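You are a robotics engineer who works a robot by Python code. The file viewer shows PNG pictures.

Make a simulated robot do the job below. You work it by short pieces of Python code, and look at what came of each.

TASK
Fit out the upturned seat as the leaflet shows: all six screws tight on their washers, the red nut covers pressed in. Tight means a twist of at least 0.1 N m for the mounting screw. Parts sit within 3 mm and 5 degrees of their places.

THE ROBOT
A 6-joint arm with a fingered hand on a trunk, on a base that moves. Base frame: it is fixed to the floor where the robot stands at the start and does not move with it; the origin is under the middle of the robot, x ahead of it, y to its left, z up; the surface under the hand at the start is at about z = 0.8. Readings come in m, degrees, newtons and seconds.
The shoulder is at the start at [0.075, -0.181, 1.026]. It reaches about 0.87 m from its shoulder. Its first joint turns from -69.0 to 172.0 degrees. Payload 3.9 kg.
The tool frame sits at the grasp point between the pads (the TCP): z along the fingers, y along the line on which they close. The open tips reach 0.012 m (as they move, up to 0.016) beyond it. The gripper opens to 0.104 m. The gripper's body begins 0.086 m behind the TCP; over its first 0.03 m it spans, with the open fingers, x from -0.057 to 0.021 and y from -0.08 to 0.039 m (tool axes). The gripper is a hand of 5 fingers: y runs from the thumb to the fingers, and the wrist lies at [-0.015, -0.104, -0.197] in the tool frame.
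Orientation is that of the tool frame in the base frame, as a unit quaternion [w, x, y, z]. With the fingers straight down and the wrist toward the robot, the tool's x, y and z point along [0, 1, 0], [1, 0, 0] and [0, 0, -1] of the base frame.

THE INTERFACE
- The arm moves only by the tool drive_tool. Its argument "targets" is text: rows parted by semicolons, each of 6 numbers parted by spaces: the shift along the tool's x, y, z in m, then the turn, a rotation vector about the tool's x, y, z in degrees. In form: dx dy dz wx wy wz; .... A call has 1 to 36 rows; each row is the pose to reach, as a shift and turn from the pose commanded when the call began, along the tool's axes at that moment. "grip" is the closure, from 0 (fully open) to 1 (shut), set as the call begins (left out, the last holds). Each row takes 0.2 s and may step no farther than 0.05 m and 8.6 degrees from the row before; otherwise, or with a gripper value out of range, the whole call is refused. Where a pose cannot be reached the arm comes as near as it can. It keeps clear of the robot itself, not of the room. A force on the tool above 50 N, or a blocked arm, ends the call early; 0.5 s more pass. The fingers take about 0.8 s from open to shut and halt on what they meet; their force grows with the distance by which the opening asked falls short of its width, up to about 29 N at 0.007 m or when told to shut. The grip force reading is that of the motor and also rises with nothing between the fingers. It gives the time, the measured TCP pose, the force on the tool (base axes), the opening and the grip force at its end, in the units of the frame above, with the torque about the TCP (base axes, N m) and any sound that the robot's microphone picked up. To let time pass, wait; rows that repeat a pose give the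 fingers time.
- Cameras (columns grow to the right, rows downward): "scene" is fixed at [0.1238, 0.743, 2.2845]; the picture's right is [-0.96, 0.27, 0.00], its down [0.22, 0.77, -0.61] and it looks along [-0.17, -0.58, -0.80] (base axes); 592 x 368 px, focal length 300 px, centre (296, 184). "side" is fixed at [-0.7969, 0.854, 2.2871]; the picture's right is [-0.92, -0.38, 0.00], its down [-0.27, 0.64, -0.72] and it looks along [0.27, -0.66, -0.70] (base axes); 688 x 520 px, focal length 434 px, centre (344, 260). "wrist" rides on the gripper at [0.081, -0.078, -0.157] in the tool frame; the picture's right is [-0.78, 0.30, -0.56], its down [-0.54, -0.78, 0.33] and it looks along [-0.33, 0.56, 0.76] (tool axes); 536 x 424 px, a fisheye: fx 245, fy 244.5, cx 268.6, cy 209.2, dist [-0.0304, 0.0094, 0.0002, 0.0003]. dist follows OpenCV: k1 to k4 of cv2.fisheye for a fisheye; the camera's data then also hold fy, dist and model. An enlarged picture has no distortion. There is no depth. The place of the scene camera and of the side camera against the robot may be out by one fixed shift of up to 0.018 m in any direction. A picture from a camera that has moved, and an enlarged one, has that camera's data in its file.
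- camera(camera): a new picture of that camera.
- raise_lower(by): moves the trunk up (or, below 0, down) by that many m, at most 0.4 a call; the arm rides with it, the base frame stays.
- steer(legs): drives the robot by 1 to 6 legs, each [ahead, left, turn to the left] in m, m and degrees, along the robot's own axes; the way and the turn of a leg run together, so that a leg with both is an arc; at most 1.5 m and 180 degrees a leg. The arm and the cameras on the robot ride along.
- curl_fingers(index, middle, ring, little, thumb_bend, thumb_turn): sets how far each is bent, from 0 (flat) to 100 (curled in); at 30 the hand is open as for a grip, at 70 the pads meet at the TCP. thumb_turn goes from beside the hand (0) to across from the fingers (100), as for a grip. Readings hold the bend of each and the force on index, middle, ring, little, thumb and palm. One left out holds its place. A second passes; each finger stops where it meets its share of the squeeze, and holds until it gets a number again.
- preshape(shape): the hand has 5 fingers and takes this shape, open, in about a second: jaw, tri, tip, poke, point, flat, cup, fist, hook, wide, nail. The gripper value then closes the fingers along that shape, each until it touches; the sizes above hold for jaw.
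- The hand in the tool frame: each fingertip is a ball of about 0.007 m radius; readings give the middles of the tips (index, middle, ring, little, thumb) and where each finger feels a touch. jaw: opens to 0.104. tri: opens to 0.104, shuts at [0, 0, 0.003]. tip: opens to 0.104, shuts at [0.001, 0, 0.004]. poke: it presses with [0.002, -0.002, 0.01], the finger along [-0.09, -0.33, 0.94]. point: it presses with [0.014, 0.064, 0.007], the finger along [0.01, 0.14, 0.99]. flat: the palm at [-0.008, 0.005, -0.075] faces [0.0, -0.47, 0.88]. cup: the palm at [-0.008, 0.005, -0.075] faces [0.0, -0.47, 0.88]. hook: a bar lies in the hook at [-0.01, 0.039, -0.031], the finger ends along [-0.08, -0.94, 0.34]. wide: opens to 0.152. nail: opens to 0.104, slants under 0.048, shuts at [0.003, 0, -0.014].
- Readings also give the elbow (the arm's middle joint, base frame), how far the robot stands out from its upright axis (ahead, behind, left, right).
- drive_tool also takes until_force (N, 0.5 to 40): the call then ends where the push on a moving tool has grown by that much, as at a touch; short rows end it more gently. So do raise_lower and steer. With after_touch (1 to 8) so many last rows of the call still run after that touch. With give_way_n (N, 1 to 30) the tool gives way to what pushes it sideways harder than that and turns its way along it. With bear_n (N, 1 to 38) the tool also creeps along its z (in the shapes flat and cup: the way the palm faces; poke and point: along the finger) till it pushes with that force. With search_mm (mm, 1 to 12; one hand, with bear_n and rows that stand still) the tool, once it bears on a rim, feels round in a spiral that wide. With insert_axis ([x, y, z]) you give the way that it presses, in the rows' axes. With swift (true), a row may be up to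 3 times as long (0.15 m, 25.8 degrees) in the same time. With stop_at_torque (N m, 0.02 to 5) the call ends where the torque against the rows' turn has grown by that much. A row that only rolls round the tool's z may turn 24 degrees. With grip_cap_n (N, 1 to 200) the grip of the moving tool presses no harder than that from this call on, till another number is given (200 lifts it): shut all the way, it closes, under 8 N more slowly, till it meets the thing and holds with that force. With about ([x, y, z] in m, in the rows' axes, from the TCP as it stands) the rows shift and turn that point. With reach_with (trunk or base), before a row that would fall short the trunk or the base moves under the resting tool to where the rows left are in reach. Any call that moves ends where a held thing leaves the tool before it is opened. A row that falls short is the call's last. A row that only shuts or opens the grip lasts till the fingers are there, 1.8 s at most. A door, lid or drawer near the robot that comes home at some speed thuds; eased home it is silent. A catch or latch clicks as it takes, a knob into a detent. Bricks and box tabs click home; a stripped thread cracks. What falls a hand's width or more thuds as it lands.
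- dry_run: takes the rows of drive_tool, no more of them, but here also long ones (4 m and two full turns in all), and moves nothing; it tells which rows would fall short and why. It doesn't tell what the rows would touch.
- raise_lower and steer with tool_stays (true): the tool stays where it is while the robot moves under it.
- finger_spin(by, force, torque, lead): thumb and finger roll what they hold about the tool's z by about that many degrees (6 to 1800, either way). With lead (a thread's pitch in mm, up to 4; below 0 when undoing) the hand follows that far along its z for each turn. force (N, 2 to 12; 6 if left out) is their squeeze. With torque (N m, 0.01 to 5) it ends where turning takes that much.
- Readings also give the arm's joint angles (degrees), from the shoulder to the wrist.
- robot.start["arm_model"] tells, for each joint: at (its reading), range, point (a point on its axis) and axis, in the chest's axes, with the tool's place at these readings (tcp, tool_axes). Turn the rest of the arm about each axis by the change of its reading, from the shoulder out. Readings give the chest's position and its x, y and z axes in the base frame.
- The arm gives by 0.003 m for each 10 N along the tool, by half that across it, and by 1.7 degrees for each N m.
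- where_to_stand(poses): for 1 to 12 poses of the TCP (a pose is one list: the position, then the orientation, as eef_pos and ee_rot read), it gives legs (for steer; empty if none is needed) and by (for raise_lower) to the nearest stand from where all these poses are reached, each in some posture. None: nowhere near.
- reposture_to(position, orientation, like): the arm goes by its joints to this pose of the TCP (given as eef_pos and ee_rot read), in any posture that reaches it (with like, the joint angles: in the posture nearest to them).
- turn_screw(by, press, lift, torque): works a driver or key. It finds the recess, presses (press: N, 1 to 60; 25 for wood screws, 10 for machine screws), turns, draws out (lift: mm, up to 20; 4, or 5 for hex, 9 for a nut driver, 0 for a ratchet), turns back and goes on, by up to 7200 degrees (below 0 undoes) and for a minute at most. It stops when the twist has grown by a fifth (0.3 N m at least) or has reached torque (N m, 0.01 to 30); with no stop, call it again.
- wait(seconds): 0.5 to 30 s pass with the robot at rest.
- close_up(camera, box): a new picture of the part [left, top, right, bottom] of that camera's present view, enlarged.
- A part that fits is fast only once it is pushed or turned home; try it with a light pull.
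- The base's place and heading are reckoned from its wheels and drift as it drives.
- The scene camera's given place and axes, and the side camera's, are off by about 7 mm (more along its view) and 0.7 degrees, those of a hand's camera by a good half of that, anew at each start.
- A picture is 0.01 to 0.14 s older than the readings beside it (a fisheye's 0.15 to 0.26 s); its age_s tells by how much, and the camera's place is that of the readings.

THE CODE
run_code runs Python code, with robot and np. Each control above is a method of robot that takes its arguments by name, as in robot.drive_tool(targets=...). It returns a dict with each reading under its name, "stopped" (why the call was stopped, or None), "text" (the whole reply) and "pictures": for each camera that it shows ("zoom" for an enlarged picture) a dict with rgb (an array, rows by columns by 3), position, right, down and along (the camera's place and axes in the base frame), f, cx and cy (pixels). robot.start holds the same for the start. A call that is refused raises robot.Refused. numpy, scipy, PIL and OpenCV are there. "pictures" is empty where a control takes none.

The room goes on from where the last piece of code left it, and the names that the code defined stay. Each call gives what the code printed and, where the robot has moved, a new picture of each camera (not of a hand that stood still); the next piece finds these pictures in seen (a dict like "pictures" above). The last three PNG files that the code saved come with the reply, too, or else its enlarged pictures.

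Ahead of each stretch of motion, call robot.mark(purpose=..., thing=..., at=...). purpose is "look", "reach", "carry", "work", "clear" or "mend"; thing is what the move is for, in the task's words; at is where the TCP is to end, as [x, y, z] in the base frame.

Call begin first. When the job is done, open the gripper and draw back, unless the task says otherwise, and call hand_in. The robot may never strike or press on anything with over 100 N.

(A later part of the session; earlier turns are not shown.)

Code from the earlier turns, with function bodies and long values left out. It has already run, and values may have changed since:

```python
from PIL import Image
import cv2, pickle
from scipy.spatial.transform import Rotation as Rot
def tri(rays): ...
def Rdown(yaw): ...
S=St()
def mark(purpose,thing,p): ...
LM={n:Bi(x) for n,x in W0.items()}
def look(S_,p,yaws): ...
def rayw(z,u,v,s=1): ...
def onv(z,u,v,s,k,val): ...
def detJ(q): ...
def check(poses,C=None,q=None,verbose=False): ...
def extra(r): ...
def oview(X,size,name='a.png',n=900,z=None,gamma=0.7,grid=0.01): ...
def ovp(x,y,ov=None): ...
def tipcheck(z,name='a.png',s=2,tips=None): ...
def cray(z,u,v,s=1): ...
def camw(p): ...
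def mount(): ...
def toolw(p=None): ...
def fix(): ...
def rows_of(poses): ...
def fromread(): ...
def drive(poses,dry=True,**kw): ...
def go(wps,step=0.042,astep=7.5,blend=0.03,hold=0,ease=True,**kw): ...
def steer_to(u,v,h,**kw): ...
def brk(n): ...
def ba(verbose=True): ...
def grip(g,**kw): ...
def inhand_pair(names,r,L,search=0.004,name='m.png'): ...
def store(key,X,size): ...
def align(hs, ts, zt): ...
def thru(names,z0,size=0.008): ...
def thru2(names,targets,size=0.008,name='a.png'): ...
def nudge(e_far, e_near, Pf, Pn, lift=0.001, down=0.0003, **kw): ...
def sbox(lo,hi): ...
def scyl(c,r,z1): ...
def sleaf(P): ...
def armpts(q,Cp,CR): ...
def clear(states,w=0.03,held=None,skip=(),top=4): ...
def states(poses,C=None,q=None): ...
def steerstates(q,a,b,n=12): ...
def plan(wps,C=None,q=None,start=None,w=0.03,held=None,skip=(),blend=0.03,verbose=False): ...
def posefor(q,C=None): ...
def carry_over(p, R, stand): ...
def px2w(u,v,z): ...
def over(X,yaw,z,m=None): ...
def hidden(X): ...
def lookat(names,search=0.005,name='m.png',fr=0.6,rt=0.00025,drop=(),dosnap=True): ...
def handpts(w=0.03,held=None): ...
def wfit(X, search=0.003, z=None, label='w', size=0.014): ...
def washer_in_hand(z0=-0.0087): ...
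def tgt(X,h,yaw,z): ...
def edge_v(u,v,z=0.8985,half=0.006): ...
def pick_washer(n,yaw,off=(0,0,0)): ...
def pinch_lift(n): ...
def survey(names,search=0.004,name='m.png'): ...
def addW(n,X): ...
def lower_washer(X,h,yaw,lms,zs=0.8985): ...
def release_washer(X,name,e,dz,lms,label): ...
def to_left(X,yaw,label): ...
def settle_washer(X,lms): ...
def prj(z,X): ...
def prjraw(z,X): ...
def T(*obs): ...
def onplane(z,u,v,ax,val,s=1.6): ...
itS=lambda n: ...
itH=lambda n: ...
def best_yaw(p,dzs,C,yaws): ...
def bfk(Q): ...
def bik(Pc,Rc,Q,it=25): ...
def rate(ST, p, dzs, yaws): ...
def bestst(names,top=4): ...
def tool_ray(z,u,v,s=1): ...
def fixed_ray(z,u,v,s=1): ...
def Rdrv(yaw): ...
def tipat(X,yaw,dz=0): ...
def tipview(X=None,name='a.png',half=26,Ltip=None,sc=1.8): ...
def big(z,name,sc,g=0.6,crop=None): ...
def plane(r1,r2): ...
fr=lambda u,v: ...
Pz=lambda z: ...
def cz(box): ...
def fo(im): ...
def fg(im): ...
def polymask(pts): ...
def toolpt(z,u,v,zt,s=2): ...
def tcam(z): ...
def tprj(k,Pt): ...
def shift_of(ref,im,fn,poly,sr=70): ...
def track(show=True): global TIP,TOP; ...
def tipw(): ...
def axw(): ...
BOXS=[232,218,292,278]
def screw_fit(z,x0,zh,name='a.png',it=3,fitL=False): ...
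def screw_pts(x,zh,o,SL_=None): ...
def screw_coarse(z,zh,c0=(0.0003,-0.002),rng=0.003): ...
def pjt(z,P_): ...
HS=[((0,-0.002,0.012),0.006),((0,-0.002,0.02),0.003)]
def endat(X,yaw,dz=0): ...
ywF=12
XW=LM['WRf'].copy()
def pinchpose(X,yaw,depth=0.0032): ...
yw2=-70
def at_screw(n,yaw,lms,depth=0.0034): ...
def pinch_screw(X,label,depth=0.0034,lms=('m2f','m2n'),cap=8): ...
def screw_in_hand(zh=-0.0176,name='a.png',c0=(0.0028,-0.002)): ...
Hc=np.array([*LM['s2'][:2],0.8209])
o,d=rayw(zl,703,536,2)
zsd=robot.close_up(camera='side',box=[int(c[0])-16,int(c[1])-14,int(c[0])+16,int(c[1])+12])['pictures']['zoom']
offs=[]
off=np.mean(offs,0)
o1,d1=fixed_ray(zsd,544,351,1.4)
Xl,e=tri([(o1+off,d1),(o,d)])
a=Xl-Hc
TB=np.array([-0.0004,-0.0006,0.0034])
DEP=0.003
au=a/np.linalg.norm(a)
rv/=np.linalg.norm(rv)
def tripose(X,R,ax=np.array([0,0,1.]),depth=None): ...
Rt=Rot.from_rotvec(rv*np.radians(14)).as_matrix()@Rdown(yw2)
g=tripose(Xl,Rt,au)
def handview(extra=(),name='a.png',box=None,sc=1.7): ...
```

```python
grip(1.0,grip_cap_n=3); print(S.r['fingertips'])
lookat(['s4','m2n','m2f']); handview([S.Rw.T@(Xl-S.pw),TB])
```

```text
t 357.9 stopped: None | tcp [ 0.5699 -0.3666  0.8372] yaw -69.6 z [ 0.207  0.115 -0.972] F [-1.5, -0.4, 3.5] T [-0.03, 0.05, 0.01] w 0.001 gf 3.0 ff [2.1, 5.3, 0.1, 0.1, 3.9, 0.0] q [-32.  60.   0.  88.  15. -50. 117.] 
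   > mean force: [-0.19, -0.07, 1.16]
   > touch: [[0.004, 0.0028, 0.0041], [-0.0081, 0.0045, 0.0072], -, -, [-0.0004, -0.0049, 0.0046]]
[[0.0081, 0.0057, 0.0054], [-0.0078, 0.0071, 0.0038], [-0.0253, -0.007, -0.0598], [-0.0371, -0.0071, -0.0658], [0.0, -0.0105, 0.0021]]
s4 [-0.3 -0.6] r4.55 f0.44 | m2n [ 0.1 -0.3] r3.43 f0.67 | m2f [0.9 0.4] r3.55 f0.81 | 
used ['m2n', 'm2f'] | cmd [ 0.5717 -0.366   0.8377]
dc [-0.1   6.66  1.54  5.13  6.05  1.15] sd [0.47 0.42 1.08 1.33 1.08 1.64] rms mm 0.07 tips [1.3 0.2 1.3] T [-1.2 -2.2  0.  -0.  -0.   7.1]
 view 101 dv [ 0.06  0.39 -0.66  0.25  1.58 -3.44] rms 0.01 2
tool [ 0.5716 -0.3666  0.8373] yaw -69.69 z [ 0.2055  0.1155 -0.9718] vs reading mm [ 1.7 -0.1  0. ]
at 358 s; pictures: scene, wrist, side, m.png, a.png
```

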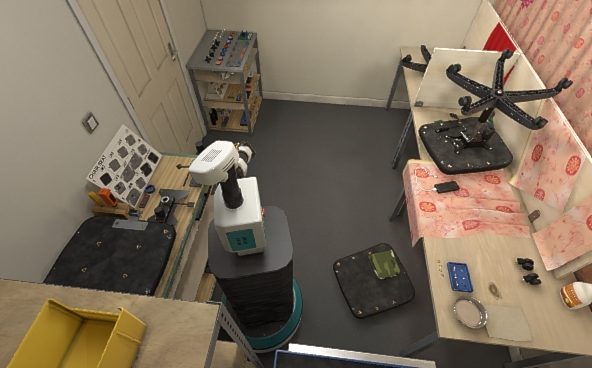

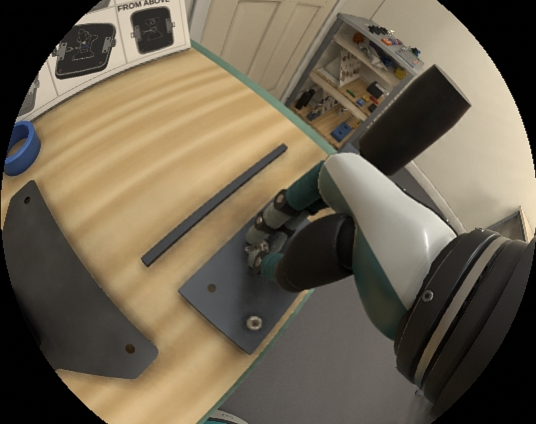

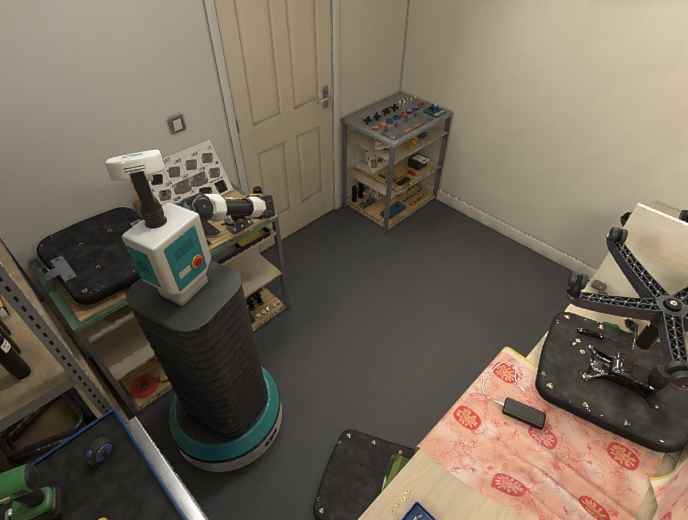

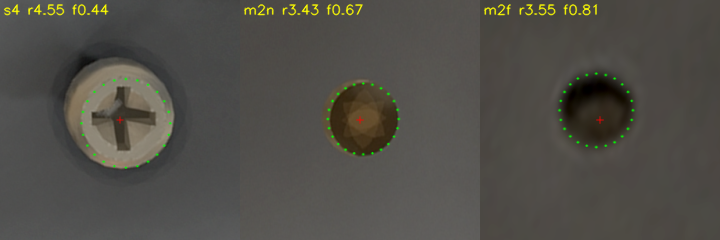

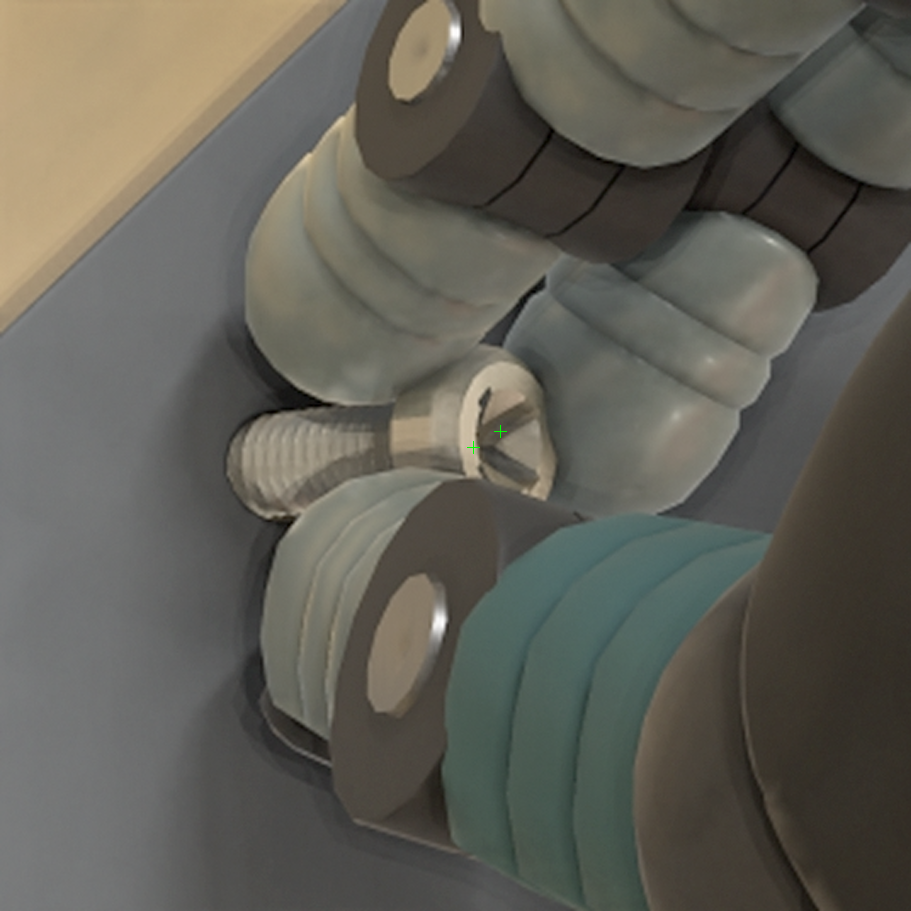

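```python
hd=S.Rw.T@(Xl-au*DEP-S.pw); ps=[]
for ph,ln in((24,17.9),(19,17.9),(14,17.7),(9,17.4),(5,17.0),(2,16.4),(0,15.6),(0,14.8),(0,14.0),(0,13.7),(0,13.7),(0,13.7)):
    ax_=Rot.from_rotvec(rv*np.radians(ph)).apply([0,0,1.]); R_=Rot.from_rotvec(rv*np.radians(ph/2)).as_matrix()@Rdown(yw2); ps.append((Hc+ax_*(ln/1000-DEP)-R_@hd,R_))
drive(ps); print(S.r['fingertips'])
lookat(['s4','m2n','m2f']); handview([S.Rw.T@(LM['s2']-S.pw),S.Rw.T@(Hc-S.pw)])
```

```text
t 360.4 stopped: None | tcp [ 0.5791 -0.3617  0.8371] yaw -70.2 z [ 0.002  0.005 -1.   ] F [-0.7, 0.9, 2.7] T [0.05, 0.03, 0.03] w 0.0009 gf 3.0 ff [2.7, 2.6, 0.0, 0.0, 3.5, 0.1] q [-15.  50.   0.  82.  12. -69.  95.] 
   > mean force: [-0.59, 0.5, 2.0]
   > touch: [[0.004, 0.0037, 0.006], [-0.0055, 0.0046, 0.0038], -, -, [0.0004, -0.0053, 0.004]]
[[0.0081, 0.0057, 0.0054], [-0.0094, 0.0073, 0.0025], [-0.0253, -0.007, -0.0598], [-0.0371, -0.0071, -0.0658], [0.0013, -0.0112, 0.0036]]
s4 [0.4 0.7] r4.32 f1.00 | m2n [0.1 0.3] r3.65 f0.85 | 
used ['s4', 'm2n'] | cmd [ 0.5785 -0.3628  0.8351]
dc [-0.1   6.65  1.55  5.1   6.07  1.18] sd [0.47 0.42 1.08 1.33 1.08 1.64] rms mm 0.07 tips [1.3 0.2 1.4] T [-1.2 -2.2  0.  -0.  -0.   7.1]
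 view 102 dv [ 0.13 -0.26  0.73 -0.67  0.34 -0.31] rms 0.00 2
tool [ 0.5803 -0.3635  0.8347] yaw -70.11 z [ 0.0047  0.0036 -1.    ] vs reading mm [ 1.2 -1.7 -2.5]
at 360 s; pictures: scene, wrist, side, m.png, a.png
```

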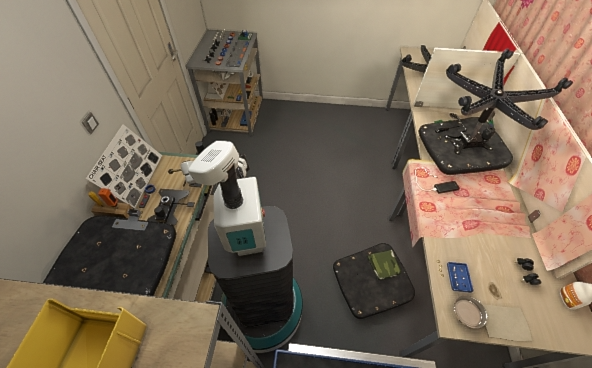

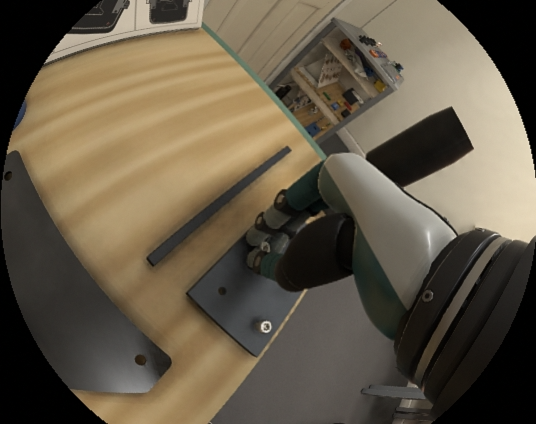

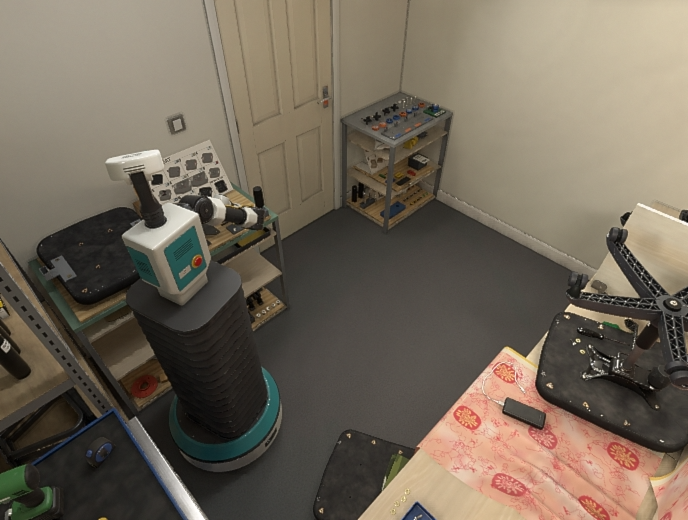

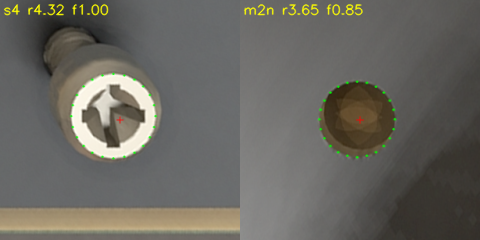

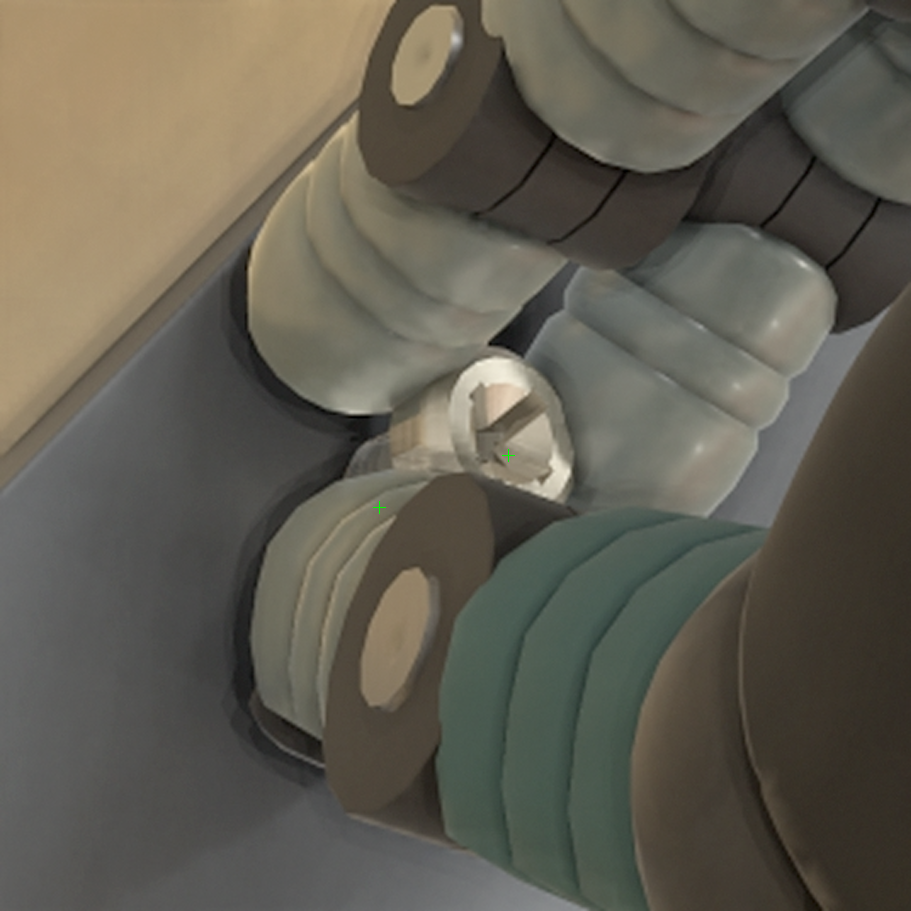

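```python
hd=toolpt(S.zs,510,430,(S.Rw.T@(LM['s2']-S.pw))[2],1.7); e=S.pw+S.Rw@hd-LM['s2']; print(hd,e)
p0=S.pw-np.r_[e[:2],0]*1.2; R0=S.Rw
drive([(p0,R0)]*3,dry=False,grip=1.0,grip_cap_n=5)
mark('carry','second screw',S.pw+[0,0,0.03])
drive([(p0+[0,0,z],R0) for z in(0.002,0.005,0.010,0.017,0.023,0.026,0.026,0.026)],dry=False); print(S.r['fingertips'])
lookat(['s4','m2n','m2f']); handview([hd,hd+[0,0,0.02]],name='b.png')
```

```text
[-0.0005 -0.0003  0.    ] [ 0.0009 -0.0012 -0.    ]
t 361.4 stopped: None | tcp [ 0.5775 -0.36    0.8351] yaw -70.2 z [ 0.002  0.005 -1.   ] F [0.2, 0.1, 2.3] T [0.04, -0.03, 0.04] w 0.0014 gf 4.7 ff [3.2, 5.3, 0.0, 0.0, 6.1, 0.0] q [-15.  50.   0.  83.  12. -69.  95.] 
   > mean force: [-0.24, -0.56, 1.86]
   > touch: [[0.004, 0.0022, 0.0036], [-0.0053, 0.0054, 0.0032], -, -, [0.0015, -0.0061, 0.005]]
t 363.0 stopped: None | tcp [ 0.5779 -0.3612  0.8616] yaw -70.2 z [ 0.004  0.006 -1.   ] F [-0.1, 0.5, 0.4] T [-0.02, 0.0, 0.0] w 0.0011 gf 4.7 ff [3.2, 4.9, 0.0, 0.1, 3.9, 0.0] q [-20.  56.   0.  88.  17. -71.  99.] 
   > mean force: [0.01, -0.02, -0.22]
   > touch: [[0.0037, 0.0041, 0.0037], [-0.0049, 0.0051, 0.0043], -, -, [-0.0004, -0.0038, 0.0029]]
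[[0.0087, 0.0037, 0.0043], [-0.0095, 0.0071, 0.0044], [-0.0249, -0.0051, -0.0635], [-0.0366, -0.0054, -0.0685], [-0.0003, -0.0083, 0.0034]]
s4 [-0.5 -1. ] r4.36 f1.00 | m2n [-0.1 -1. ] r3.41 f0.81 | m2f [ 0.1 -0.9] r3.63 f0.86 | 
used ['s4', 'm2n', 'm2f'] | cmd [ 0.5792 -0.3621  0.8607]
dc [-0.1   6.64  1.54  5.07  6.07  1.14] sd [0.47 0.42 1.08 1.33 1.07 1.63] rms mm 0.07 tips [1.3 0.2 1.3] T [-1.2 -2.2  0.  -0.  -0.   7.2]
 view 103 dv [ 0.09  0.32 -0.38  3.16  0.11  0.87] rms 0.08 3
tool [ 0.5787 -0.3623  0.8603] yaw -70.13 z [ 0.0039  0.0055 -1.    ] vs reading mm [ 0.8 -1.1 -1.3]
at 363 s; pictures: scene, wrist, side, m.png, b.png
```

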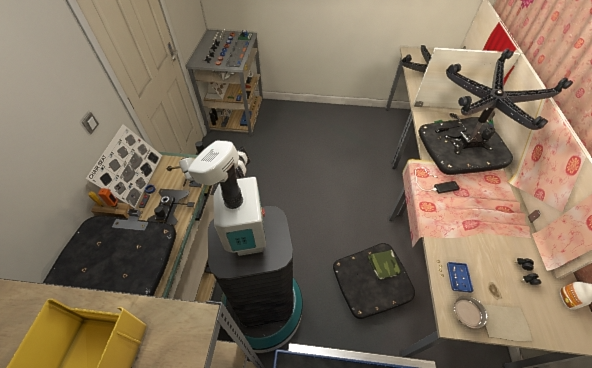

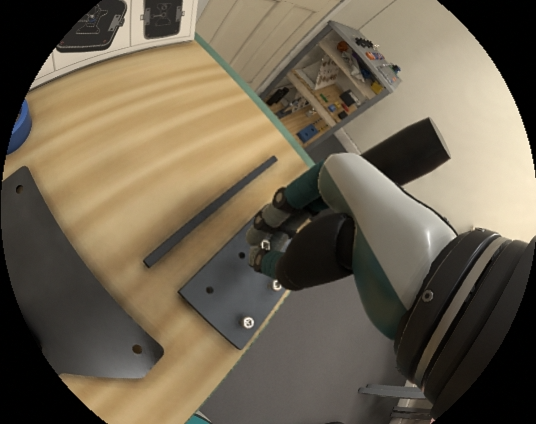

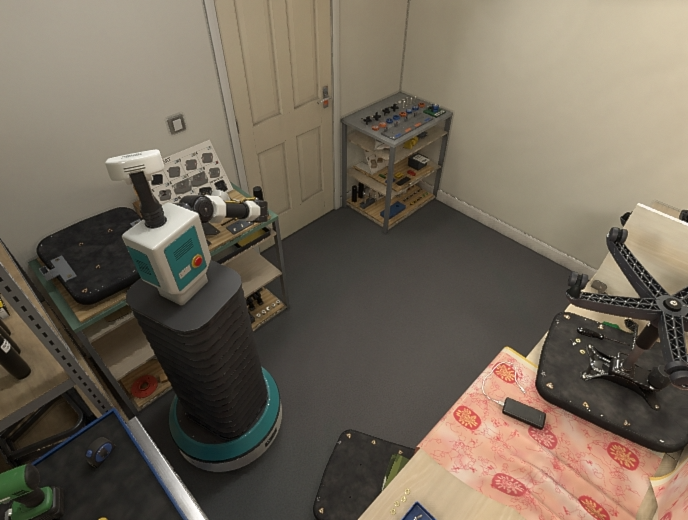

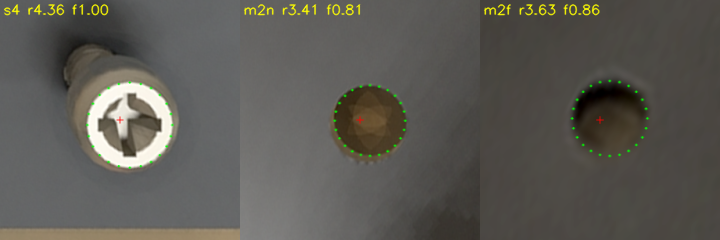

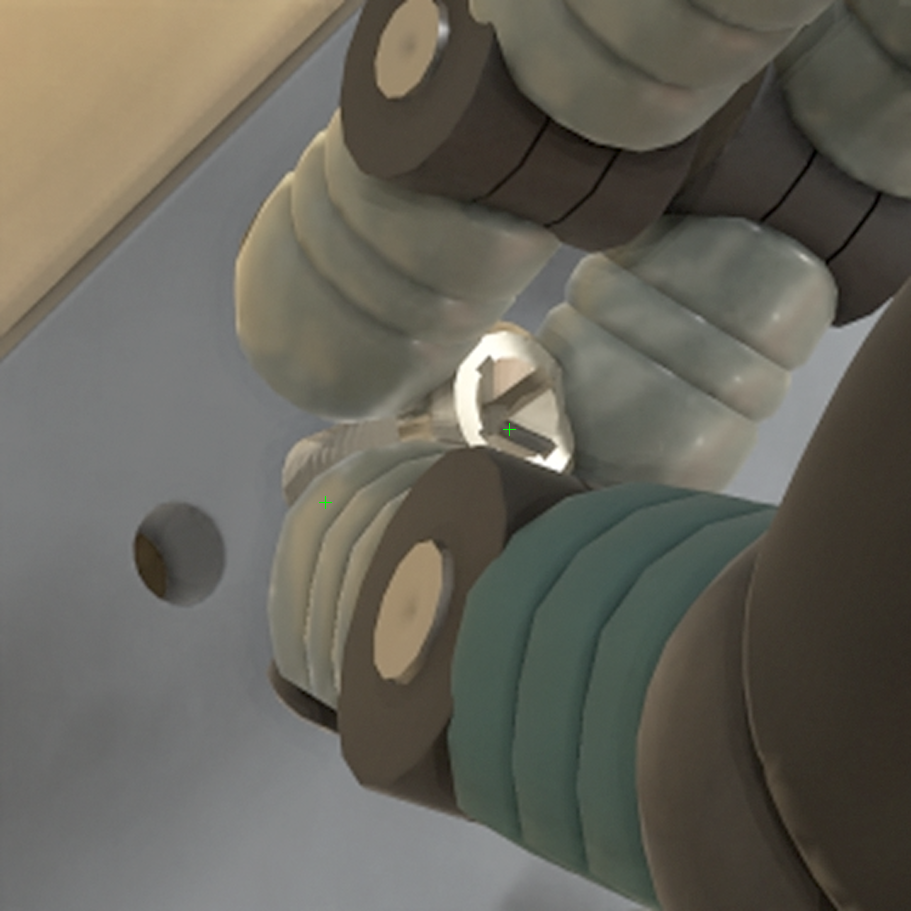

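```python
SL=0.0195
def screw_pts(x,zh,o,SL_=None):
    H=np.array([x[0],x[1],zh]); Ls=SL if SL_ is None else SL_; a=np.array([x[2],x[3],Ls]); a/=np.linalg.norm(a)
    e1=(o-H)-((o-H)@a)*a; e1/=np.linalg.norm(e1); e2=np.cross(a,e1); out=[]
    def arc(r,d,t0,t1,n,tag):
        for t in np.radians(np.linspace(t0,t1,n)):
            u=np.cos(t)*e1+np.sin(t)*e2; out.append((H+a*d+r*u,H+a*d+(r+0.0003)*u,tag))
    arc(0.0043,0,10,130,13,'top'); arc(0.0043,0,140,235,9,'top2')
    for d in np.linspace(0.0125,Ls-0.001,9): out.append((H+a*d+0.003*e2,H+a*d+0.0033*e2,'shank'))
    arc(0.003,Ls,15,80,9,'end')
    return out
def screw_in_hand(zh=0.0,name='a.png',c0=(-0.0004,0.0003)):
    z=cz(BOXS); S.zs=z; x0=screw_coarse(z,zh,c0=c0,rng=0.0024); return screw_fit(z,x0,zh,name)
xs,Hh,En=screw_in_hand()
END=En.copy(); hov=endat(XW,ywF,0.014)
wps=[(S.pw+[0.005,0.03,0.07],-65),((0.60,-0.12,0.965),-40),((0.63,0.06,0.955),-15),((0.78,0.075,0.95),5),(hov[0]+[-0.005,0.004,0.008],ywF),hov]; print(plan(wps,w=0.004,held=HS,blend=0.05))
```

```text
head [-0.47  1.07  0.  ] end [ 0.25  0.39 19.47] tilt deg [ 2.1 -2. ]
n 18 margin 0 err 0.2532 elbow_z 1.16 maxdq 108 det -15..16 q [-66. 147.   0.  71. 148.  10.  26.]
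    seat 0.017(held@17), driver 0.021(hand6@17), knob 0.033(held@8), table 0.040(held@0)
at 363 s; pictures: a.png
```

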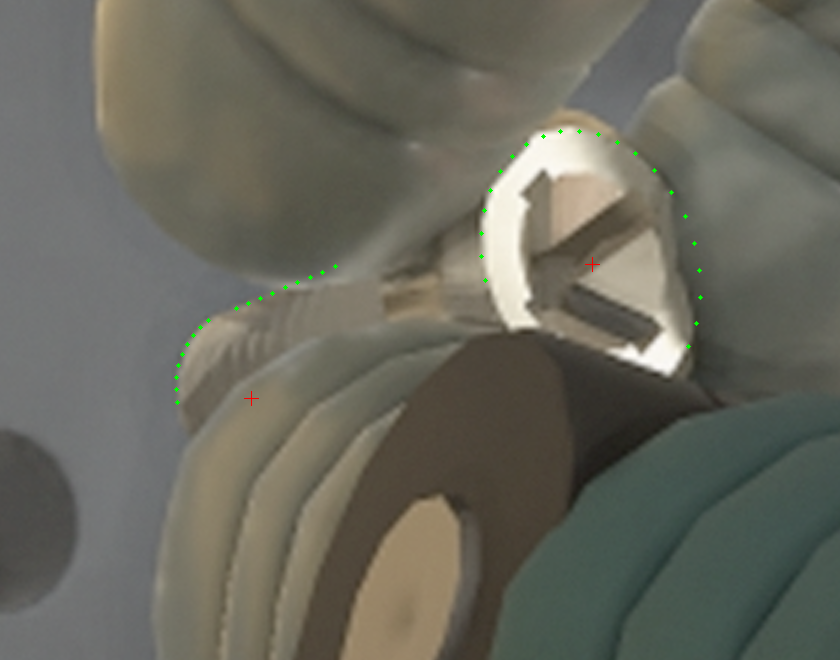

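```python
def end_true(Hh,En):
    o=tcam(S.zs)[0]; d=(En-o)/(En-o)[2]; return En+d*0.0006+np.array([0.0001,-0.0001,0])
END=end_true(Hh,En); print(END); hov=endat(XW,ywF,0.014)
for w_ in([(S.pw+[0.03,0.02,0.07],-65),((0.70,-0.20,0.96),-45),((0.73,-0.02,0.97),-15),((0.79,0.07,0.955),5)],[(S.pw+[0.04,0.01,0.06],-70),((0.72,-0.24,0.95),-55),((0.74,-0.03,0.975),-20),((0.79,0.07,0.955),5)]):
    wps=w_+[(hov[0]+[-0.005,0.004,0.008],ywF),hov]; print(plan(wps,w=0.004,held=HS,blend=0.05))
```

```text
[0.0001 0.0006 0.0201]
n 16 margin 29 err 0.0001 elbow_z 1.04 maxdq 12 det -37..-11 q [ 47.  10.   0.  49.   8. -59.  -2.]
    seat 0.017(held@15), driver 0.021(hand6@15), tubeR 0.022(held@10), knob 0.036(held@9)
n 17 margin 29 err 0.0001 elbow_z 1.05 maxdq 11 det -37..-15 q [ 47.  10.   0.  49.   8. -59.  -2.]
    seat 0.017(held@16), tubeR 0.018(held@11), driver 0.021(hand6@16), table 0.038(held@0)
at 363 s; pictures: none, as the robot has not moved
```

```python
wps=[(S.pw+[0.04,0.01,0.06],-70),((0.72,-0.24,0.96),-55),((0.735,-0.03,0.99),-20),((0.79,0.07,0.968),5),(hov[0]+[-0.005,0.004,0.01],ywF),hov]; print(plan(wps,w=0.004,held=HS,blend=0.05))
mark('carry','second screw',endat(XW,ywF,-0.006)[0])
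go(wps,blend=0.05,step=0.027,astep=5,hold=2); print(S.r['fingertips'])
lookat(['WRf','WRn','MR_far','MR_near','ML_far','ML_near'],search=0.006)
xs,Hh,En=screw_in_hand(); END=end_true(Hh,En)
print('end-washer',(S.pw+S.Rw@END-LM['WRf'])*1000)
```

```text
n 17 margin 28 err 0.0001 elbow_z 1.05 maxdq 12 det -37..-15 q [ 47.  10.   0.  49.   8. -59.  -2.]
    seat 0.017(held@16), driver 0.021(hand6@16), tubeR 0.032(held@11), table 0.038(held@0)
t 369.2 stopped: None | tcp [0.8492 0.0436 0.9317] yaw 11.9 z [-0.    -0.004 -1.   ] F [1.0, -0.1, 0.7] T [-0.02, 0.0, -0.01] w 0.0021 gf 5.4 ff [4.6, 5.9, 0.1, 0.0, 3.7, 0.0] q [ 45.  10.   0.  52.   8. -61.  -2.] 
   > mean force: [0.33, -0.22, -0.1]
   > touch: [[0.0035, 0.0029, 0.0032], [-0.0068, 0.0032, 0.004], -, -, [-0.0013, -0.004, 0.0032]]
[[0.0078, 0.0043, 0.0041], [-0.0095, 0.0071, 0.0044], [-0.0248, -0.004, -0.0645], [-0.0366, -0.0054, -0.0685], [0.0005, -0.0086, 0.0025]]
WRf [-1.9 -0.5] r8.82 f0.58 | WRn [-1.  -0.5] r9.01 f0.74 | MR_far [-1.8 -1.2] r3.56 f1.00 | ML_far [-1.6 -1.8] r3.52 f0.75 | 
used ['WRn', 'MR_far', 'ML_far'] | cmd [0.8509 0.0422 0.9344]
dc [-0.1   6.66  1.71  5.07  6.11  1.14] sd [0.47 0.42 1.05 1.29 1.05 1.58] rms mm 0.07 tips [1.3 0.2 1.3] T [-1.  -2.1  0.  -0.  -0.   7.2]
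 view 104 dv [ 0.67  0.68  0.72 -0.38 -1.31  0.74] rms 0.01 3
tool [0.851  0.0447 0.9317] yaw 11.88 z [ 0.0008 -0.0027 -1.    ] vs reading mm [ 1.7  0.9 -0. ]
head [ 0.29 -1.51  0.  ] end [-1.62 -2.24 19.39] tilt deg [-5.7 -2.2]
end-washer [-2.5607  0.3207 11.3935]
at 369 s; pictures: scene, wrist, side, m.png, a.png
```

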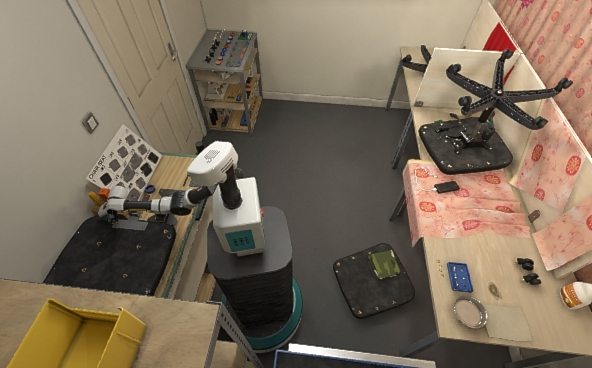

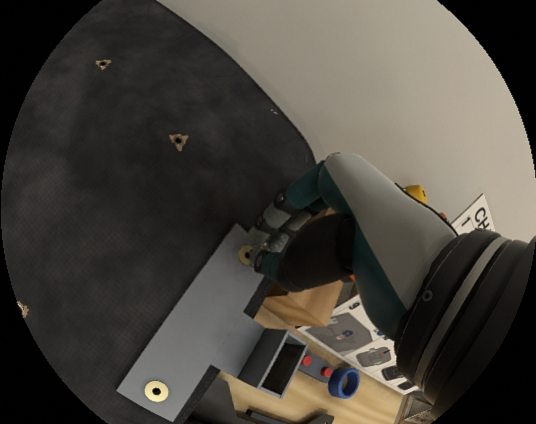

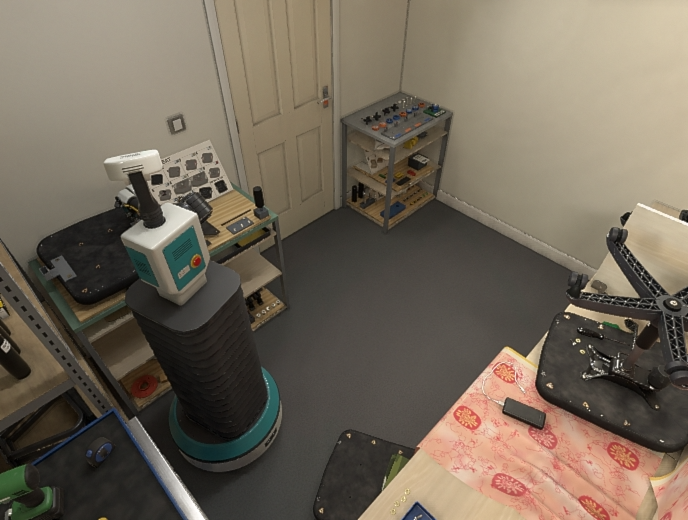

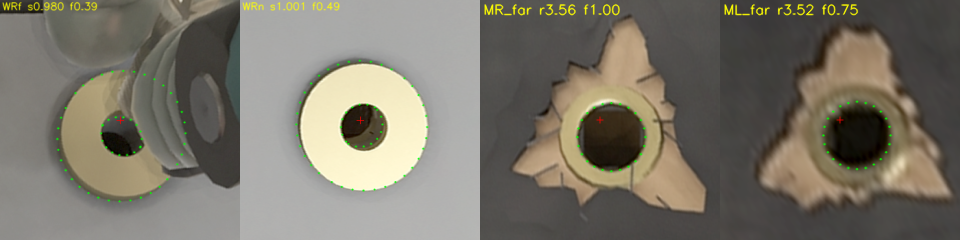

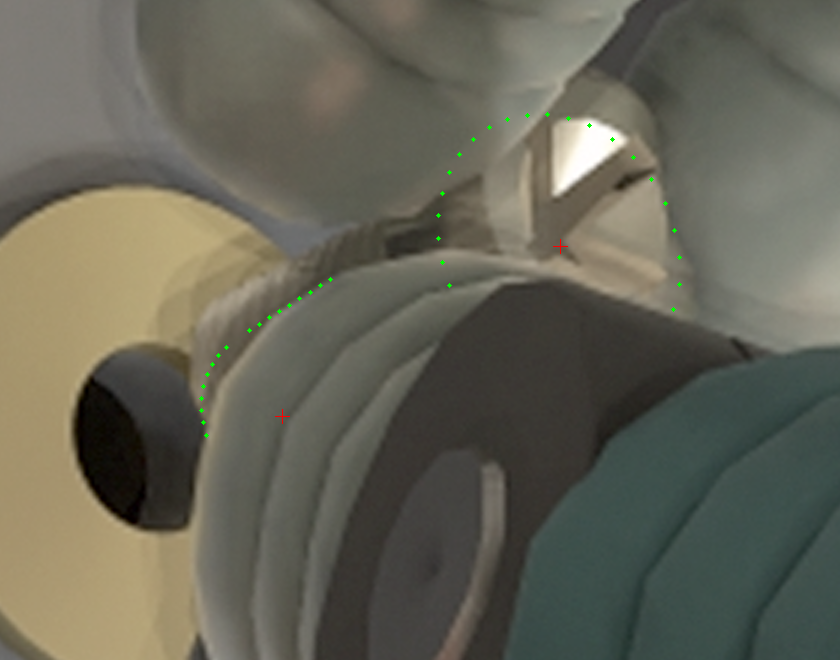

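```python
def show_screw(x,zh=0.0,z=None,name='a.png',W=None,sc=4):
    z=z or S.zs; o,Rc=tcam(z); im=z['rgb'][170:350,80:350].astype('f4'); lo,hi=np.percentile(im,1),np.percentile(im,99); v=cv2.resize(np.clip(255*((im-lo).clip(0)/(hi-lo))**0.7,0,255).astype('uint8'),None,fx=sc,fy=sc,interpolation=cv2.INTER_CUBIC)
    P2=lambda P_:(pjt(z,P_)[0]-[80,170]+.5)*sc-.5
    for p in screw_pts(x,zh,o): a=P2(p[0]); cv2.circle(v,(int(round(a[0])),int(round(a[1]))),1,(0,255,0),-1)
    if W is not None:
        for t in np.linspace(0,6.28,40):
            for r_ in(0.0032,0.009): a=P2(S.Rw.T@(W+r_*np.array([np.cos(t),np.sin(t),0])-S.pw)); cv2.circle(v,(int(round(a[0])),int(round(a[1]))),1,(255,0,255),-1)
    Image.fromarray(v).save(name)
xprev=np.array([-0.00047,0.00107,0.00072,-0.00068])
show_screw(xprev,W=LM['WRf'])
c=prjraw(seen['scene'],LM['WRf']); zsc=robot.close_up(camera='scene',box=[int(c[0])-10,int(c[1])-12,int(c[0])+10,int(c[1])+6])['pictures']['zoom']; big(zsc,'b.png',2)
c=prjraw(seen['side'],LM['WRf']); zsd=robot.close_up(camera='side',box=[int(c[0])-10,int(c[1])-12,int(c[0])+10,int(c[1])+6])['pictures']['zoom']; big(zsd,'c.png',1.5)
```

```text
at 369 s; pictures: a.png, b.png, c.png
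```

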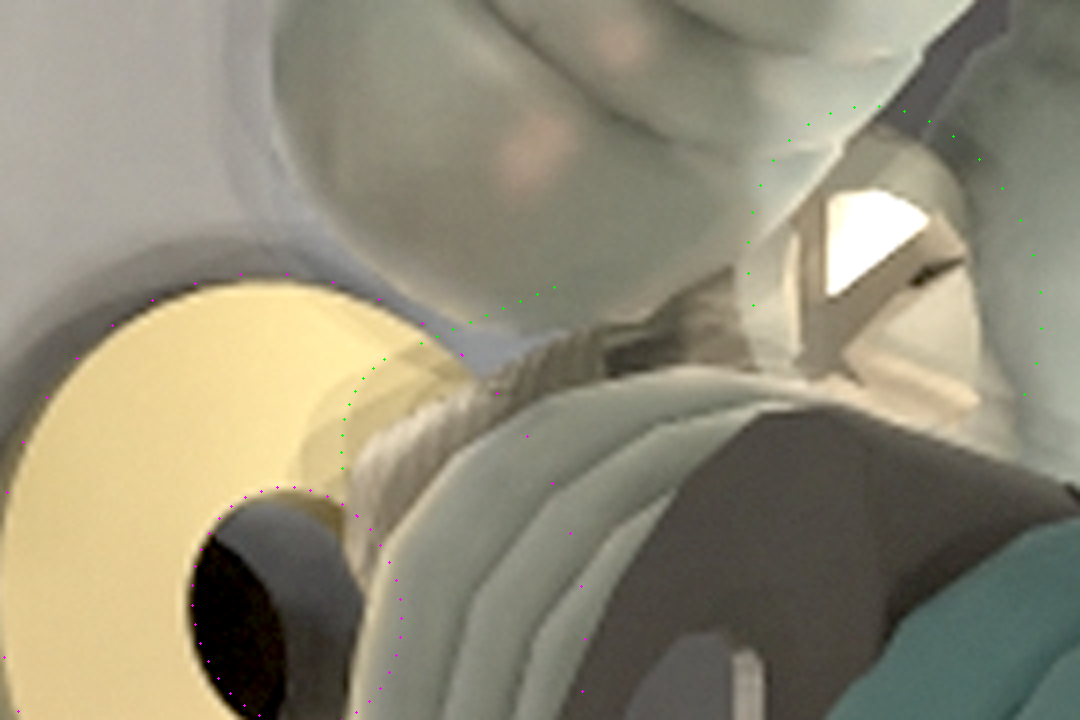

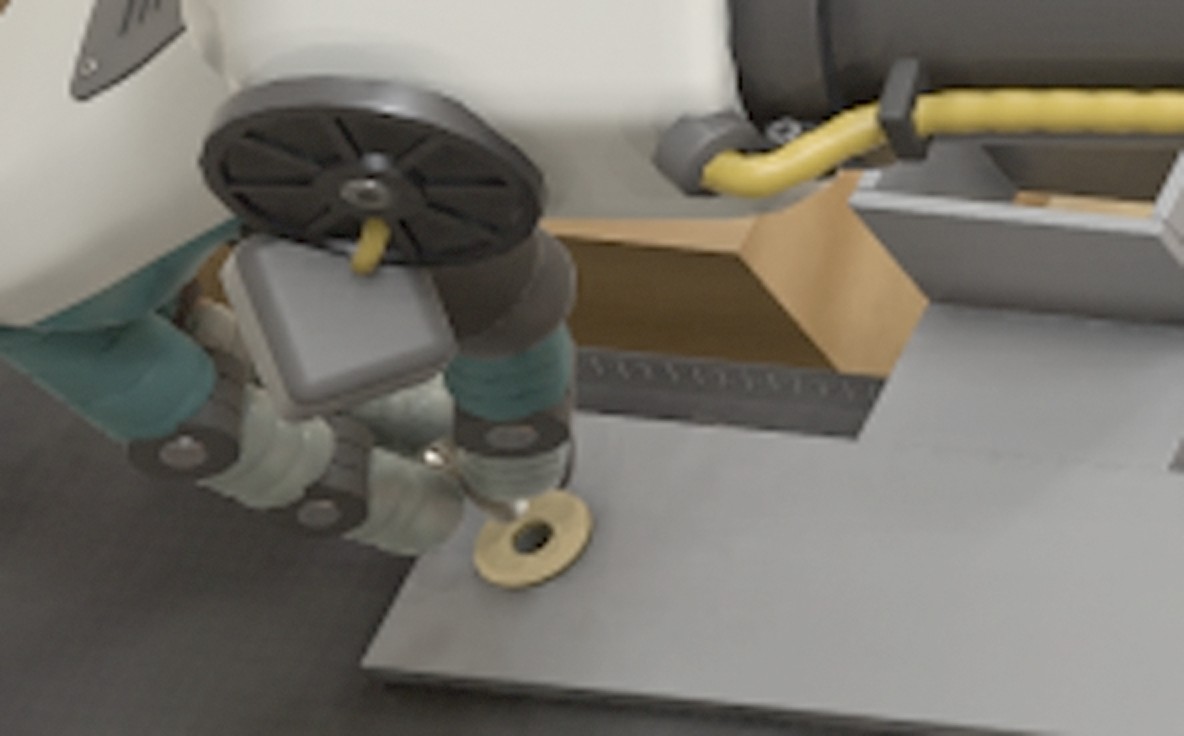

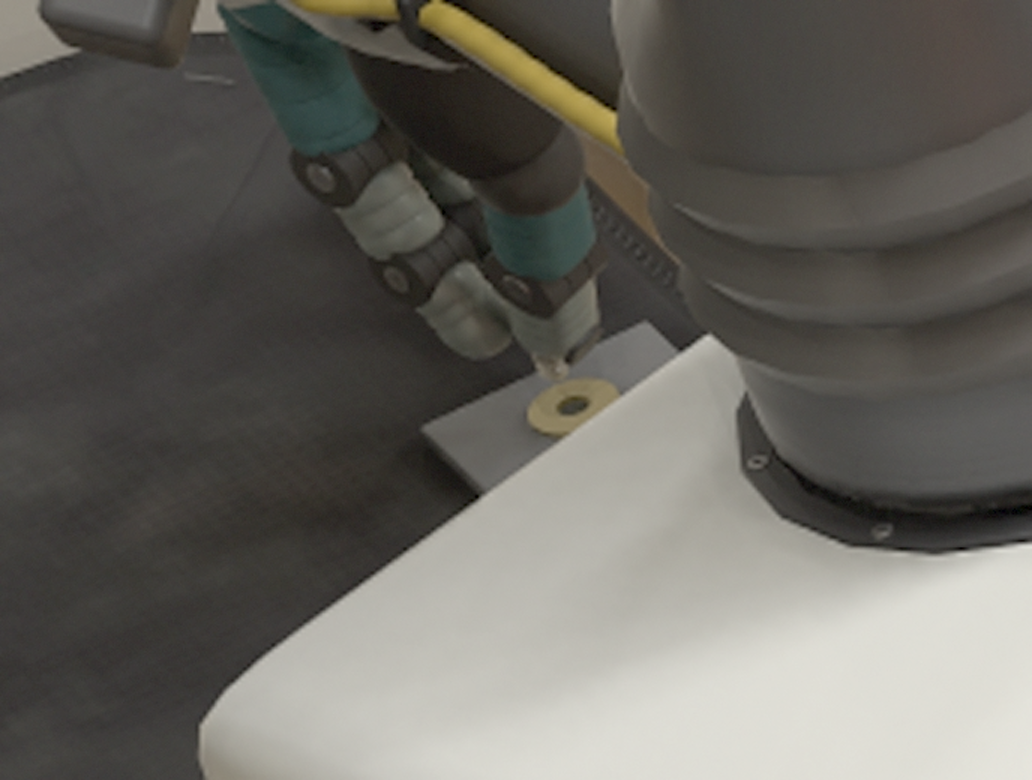

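```python
def fit_px(head,end,zh=0.0,name='a.png'):
    # head, end: centres read off the show_screw picture
    f=lambda p_,zt:toolpt(S.zs,(p_[0]+.5)/4-.5+80,(p_[1]+.5)/4-.5+170,zt,1)
    H_=f(head,zh); E_=f(end,zh+SL); x=np.r_[H_[:2],(E_-H_)[:2]]; print(x*1000); return x
def px_of(x,zh=0.0):
    H_=np.array([x[0],x[1],zh]); a=np.array([x[2],x[3],SL]); E_=H_+a/np.linalg.norm(a)*SL
    return [((pjt(S.zs,P_)[0]-[80,170]+.5)*4-.5).round() for P_ in(H_,E_)]
h0,e0=px_of(xprev); print(h0,e0)
xs=fit_px(h0+[-10,12],e0+[3,78]); show_screw(xs,W=LM['WRf'])
Hh=np.array([xs[0],xs[1],0]); a=np.array([xs[2],xs[3],SL]); En=Hh+a/np.linalg.norm(a)*SL; END=end_true(Hh,En); print(END*1000,np.degrees(xs[2:]/SL),'end-washer',(S.pw+S.Rw@END-LM['WRf'])*1000)
o1,d1=fixed_ray(zsd,573,405,1.5); off=LM['WRf']-(o1+((LM['WRf']-o1)@d1)*d1); o1,d1=fixed_ray(zsd,557,372,1.5)
o2,d2=fixed_ray(zsc,531,537,2); off2=LM['WRf']-(o2+((LM['WRf']-o2)@d2)*d2); o2,d2=fixed_ray(zsc,513,507,2)
ow=S.pw+S.Rw@tcam(S.zs)[0]; dw=S.pw+S.Rw@END-ow; dw/=np.linalg.norm(dw)
for rays in([(o1+off,d1),(ow,dw)],[(o2+off2,d2),(ow,dw)],[(o1+off,d1),(o2+off2,d2),(ow,dw)]): Y,e=tri(rays); print((Y-LM['WRf'])*1000,e)
```

```text
[896. 284.] [441. 463.]
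[-0.3248  0.6528 -0.2818 -2.046 ]
[-0.7742 -1.2012 19.9915] [-0.8281 -6.0118] end-washer [-1.924   1.4943 11.3911]
[-0.8936  0.6953  9.5759] [0.2, 0.2]
[-2.1001  0.8577 10.9345] [0.6, 0.6]
[-1.7371  0.66   10.3161] [0.1, 0.7, 0.6]
at 369 s; pictures: a.png
```

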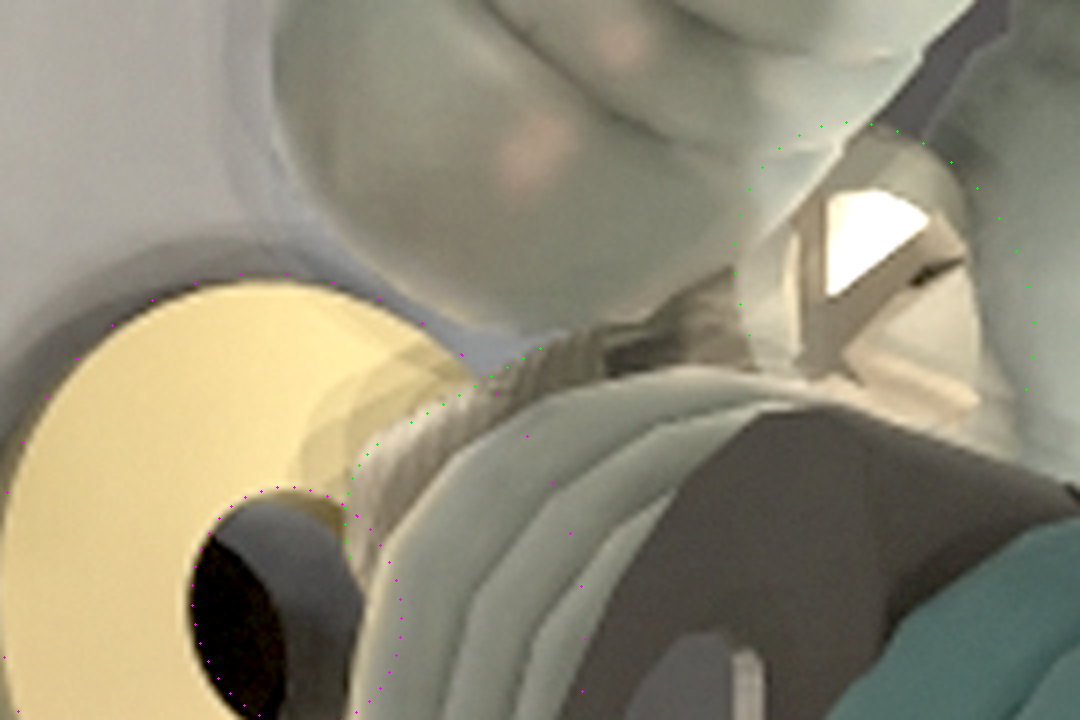

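```python
def upright(yaw,ax_t,frac=1.0):
    a=np.array(ax_t,float); a/=np.linalg.norm(a); v=np.cross(a,[0,0,1.]); return Rdown(yaw)@Rot.from_rotvec(v*frac).as_matrix()
zh=0.0006
def set_end(x,zh):
    global END,AXS
    Hh=np.array([x[0],x[1],zh]); a=np.array([x[2],x[3],SL]); AXS=a/np.linalg.norm(a); En=Hh+AXS*SL; END=end_true(Hh,En); print('END',(END*1000).round(2),'tilt',np.degrees(x[2:]/SL).round(1),'world axis',(S.Rw@AXS).round(3))
xs=fit_px(h0+[-10,12],e0+[3,78],zh); set_end(xs,zh)
XA=(LM['WRf']*0.7+LM['BR_far']*0.3); XA[2]=LM['WRf'][2]
R_=upright(ywF,AXS,0.9); go([(XA+[0,0,0.002]-R_@END,R_)],step=0.004,astep=2,hold=2)
lookat(['WRn','MR_far','MR_near','ML_far']); S.zs=cz(BOXS); show_screw(xs,zh,W=LM['WRf']); print('end-washer',(S.pw+S.Rw@END-LM['WRf'])*1000,px_of(xs,zh))
```

```text
[-0.6269  0.9769 -0.2488 -2.0897]
END [-1.04 -0.92 20.59] tilt [-0.7 -6.1] world axis [-0.101 -0.037 -0.994]
t 370.6 stopped: None | tcp [0.8494 0.0432 0.9232] yaw 12.4 z [ 0.09   0.03  -0.996] F [-0.1, -0.2, -0.3] T [0.01, -0.01, 0.03] w 0.0021 gf 4.4 ff [4.6, 5.8, 0.1, 0.0, 3.8, 0.0] q [ 40.  11.   0.  57.  10. -55.  -2.] 
   > mean force: [0.08, -0.09, -0.1]
   > touch: [[0.003, 0.003, 0.0043], [-0.0061, 0.0037, 0.0035], -, -, [-0.0013, -0.004, 0.0041]]
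WRn [ 0.6 -0.7] r9.07 f0.74 | MR_far [ 1.1 -0.5] r3.62 f1.00 | ML_far [1.  0.1] r3.54 f0.65 | 
used ['WRn', 'MR_far', 'ML_far'] | cmd [0.8509 0.0428 0.9229]
dc [-0.11  6.62  1.77  4.91  6.19  1.29] sd [0.47 0.41 1.02 1.27 1.04 1.54] rms mm 0.07 tips [1.3 0.2 1.4] T [-1.  -2.1  0.  -0.  -0.   7.2]
 view 105 dv [-0.13  0.68 -0.13 -0.51  2.27 -0.41] rms 0.04 3
tool [0.8508 0.0425 0.923 ] yaw 12.38 z [ 0.0899  0.0287 -0.9955] vs reading mm [ 1.4 -0.8 -0.2]
end-washer [-0.0733 -0.1991  2.1455] [array([886., 297.]), array([447., 540.])]
at 371 s; pictures: scene, wrist, side, m.png, a.png
```

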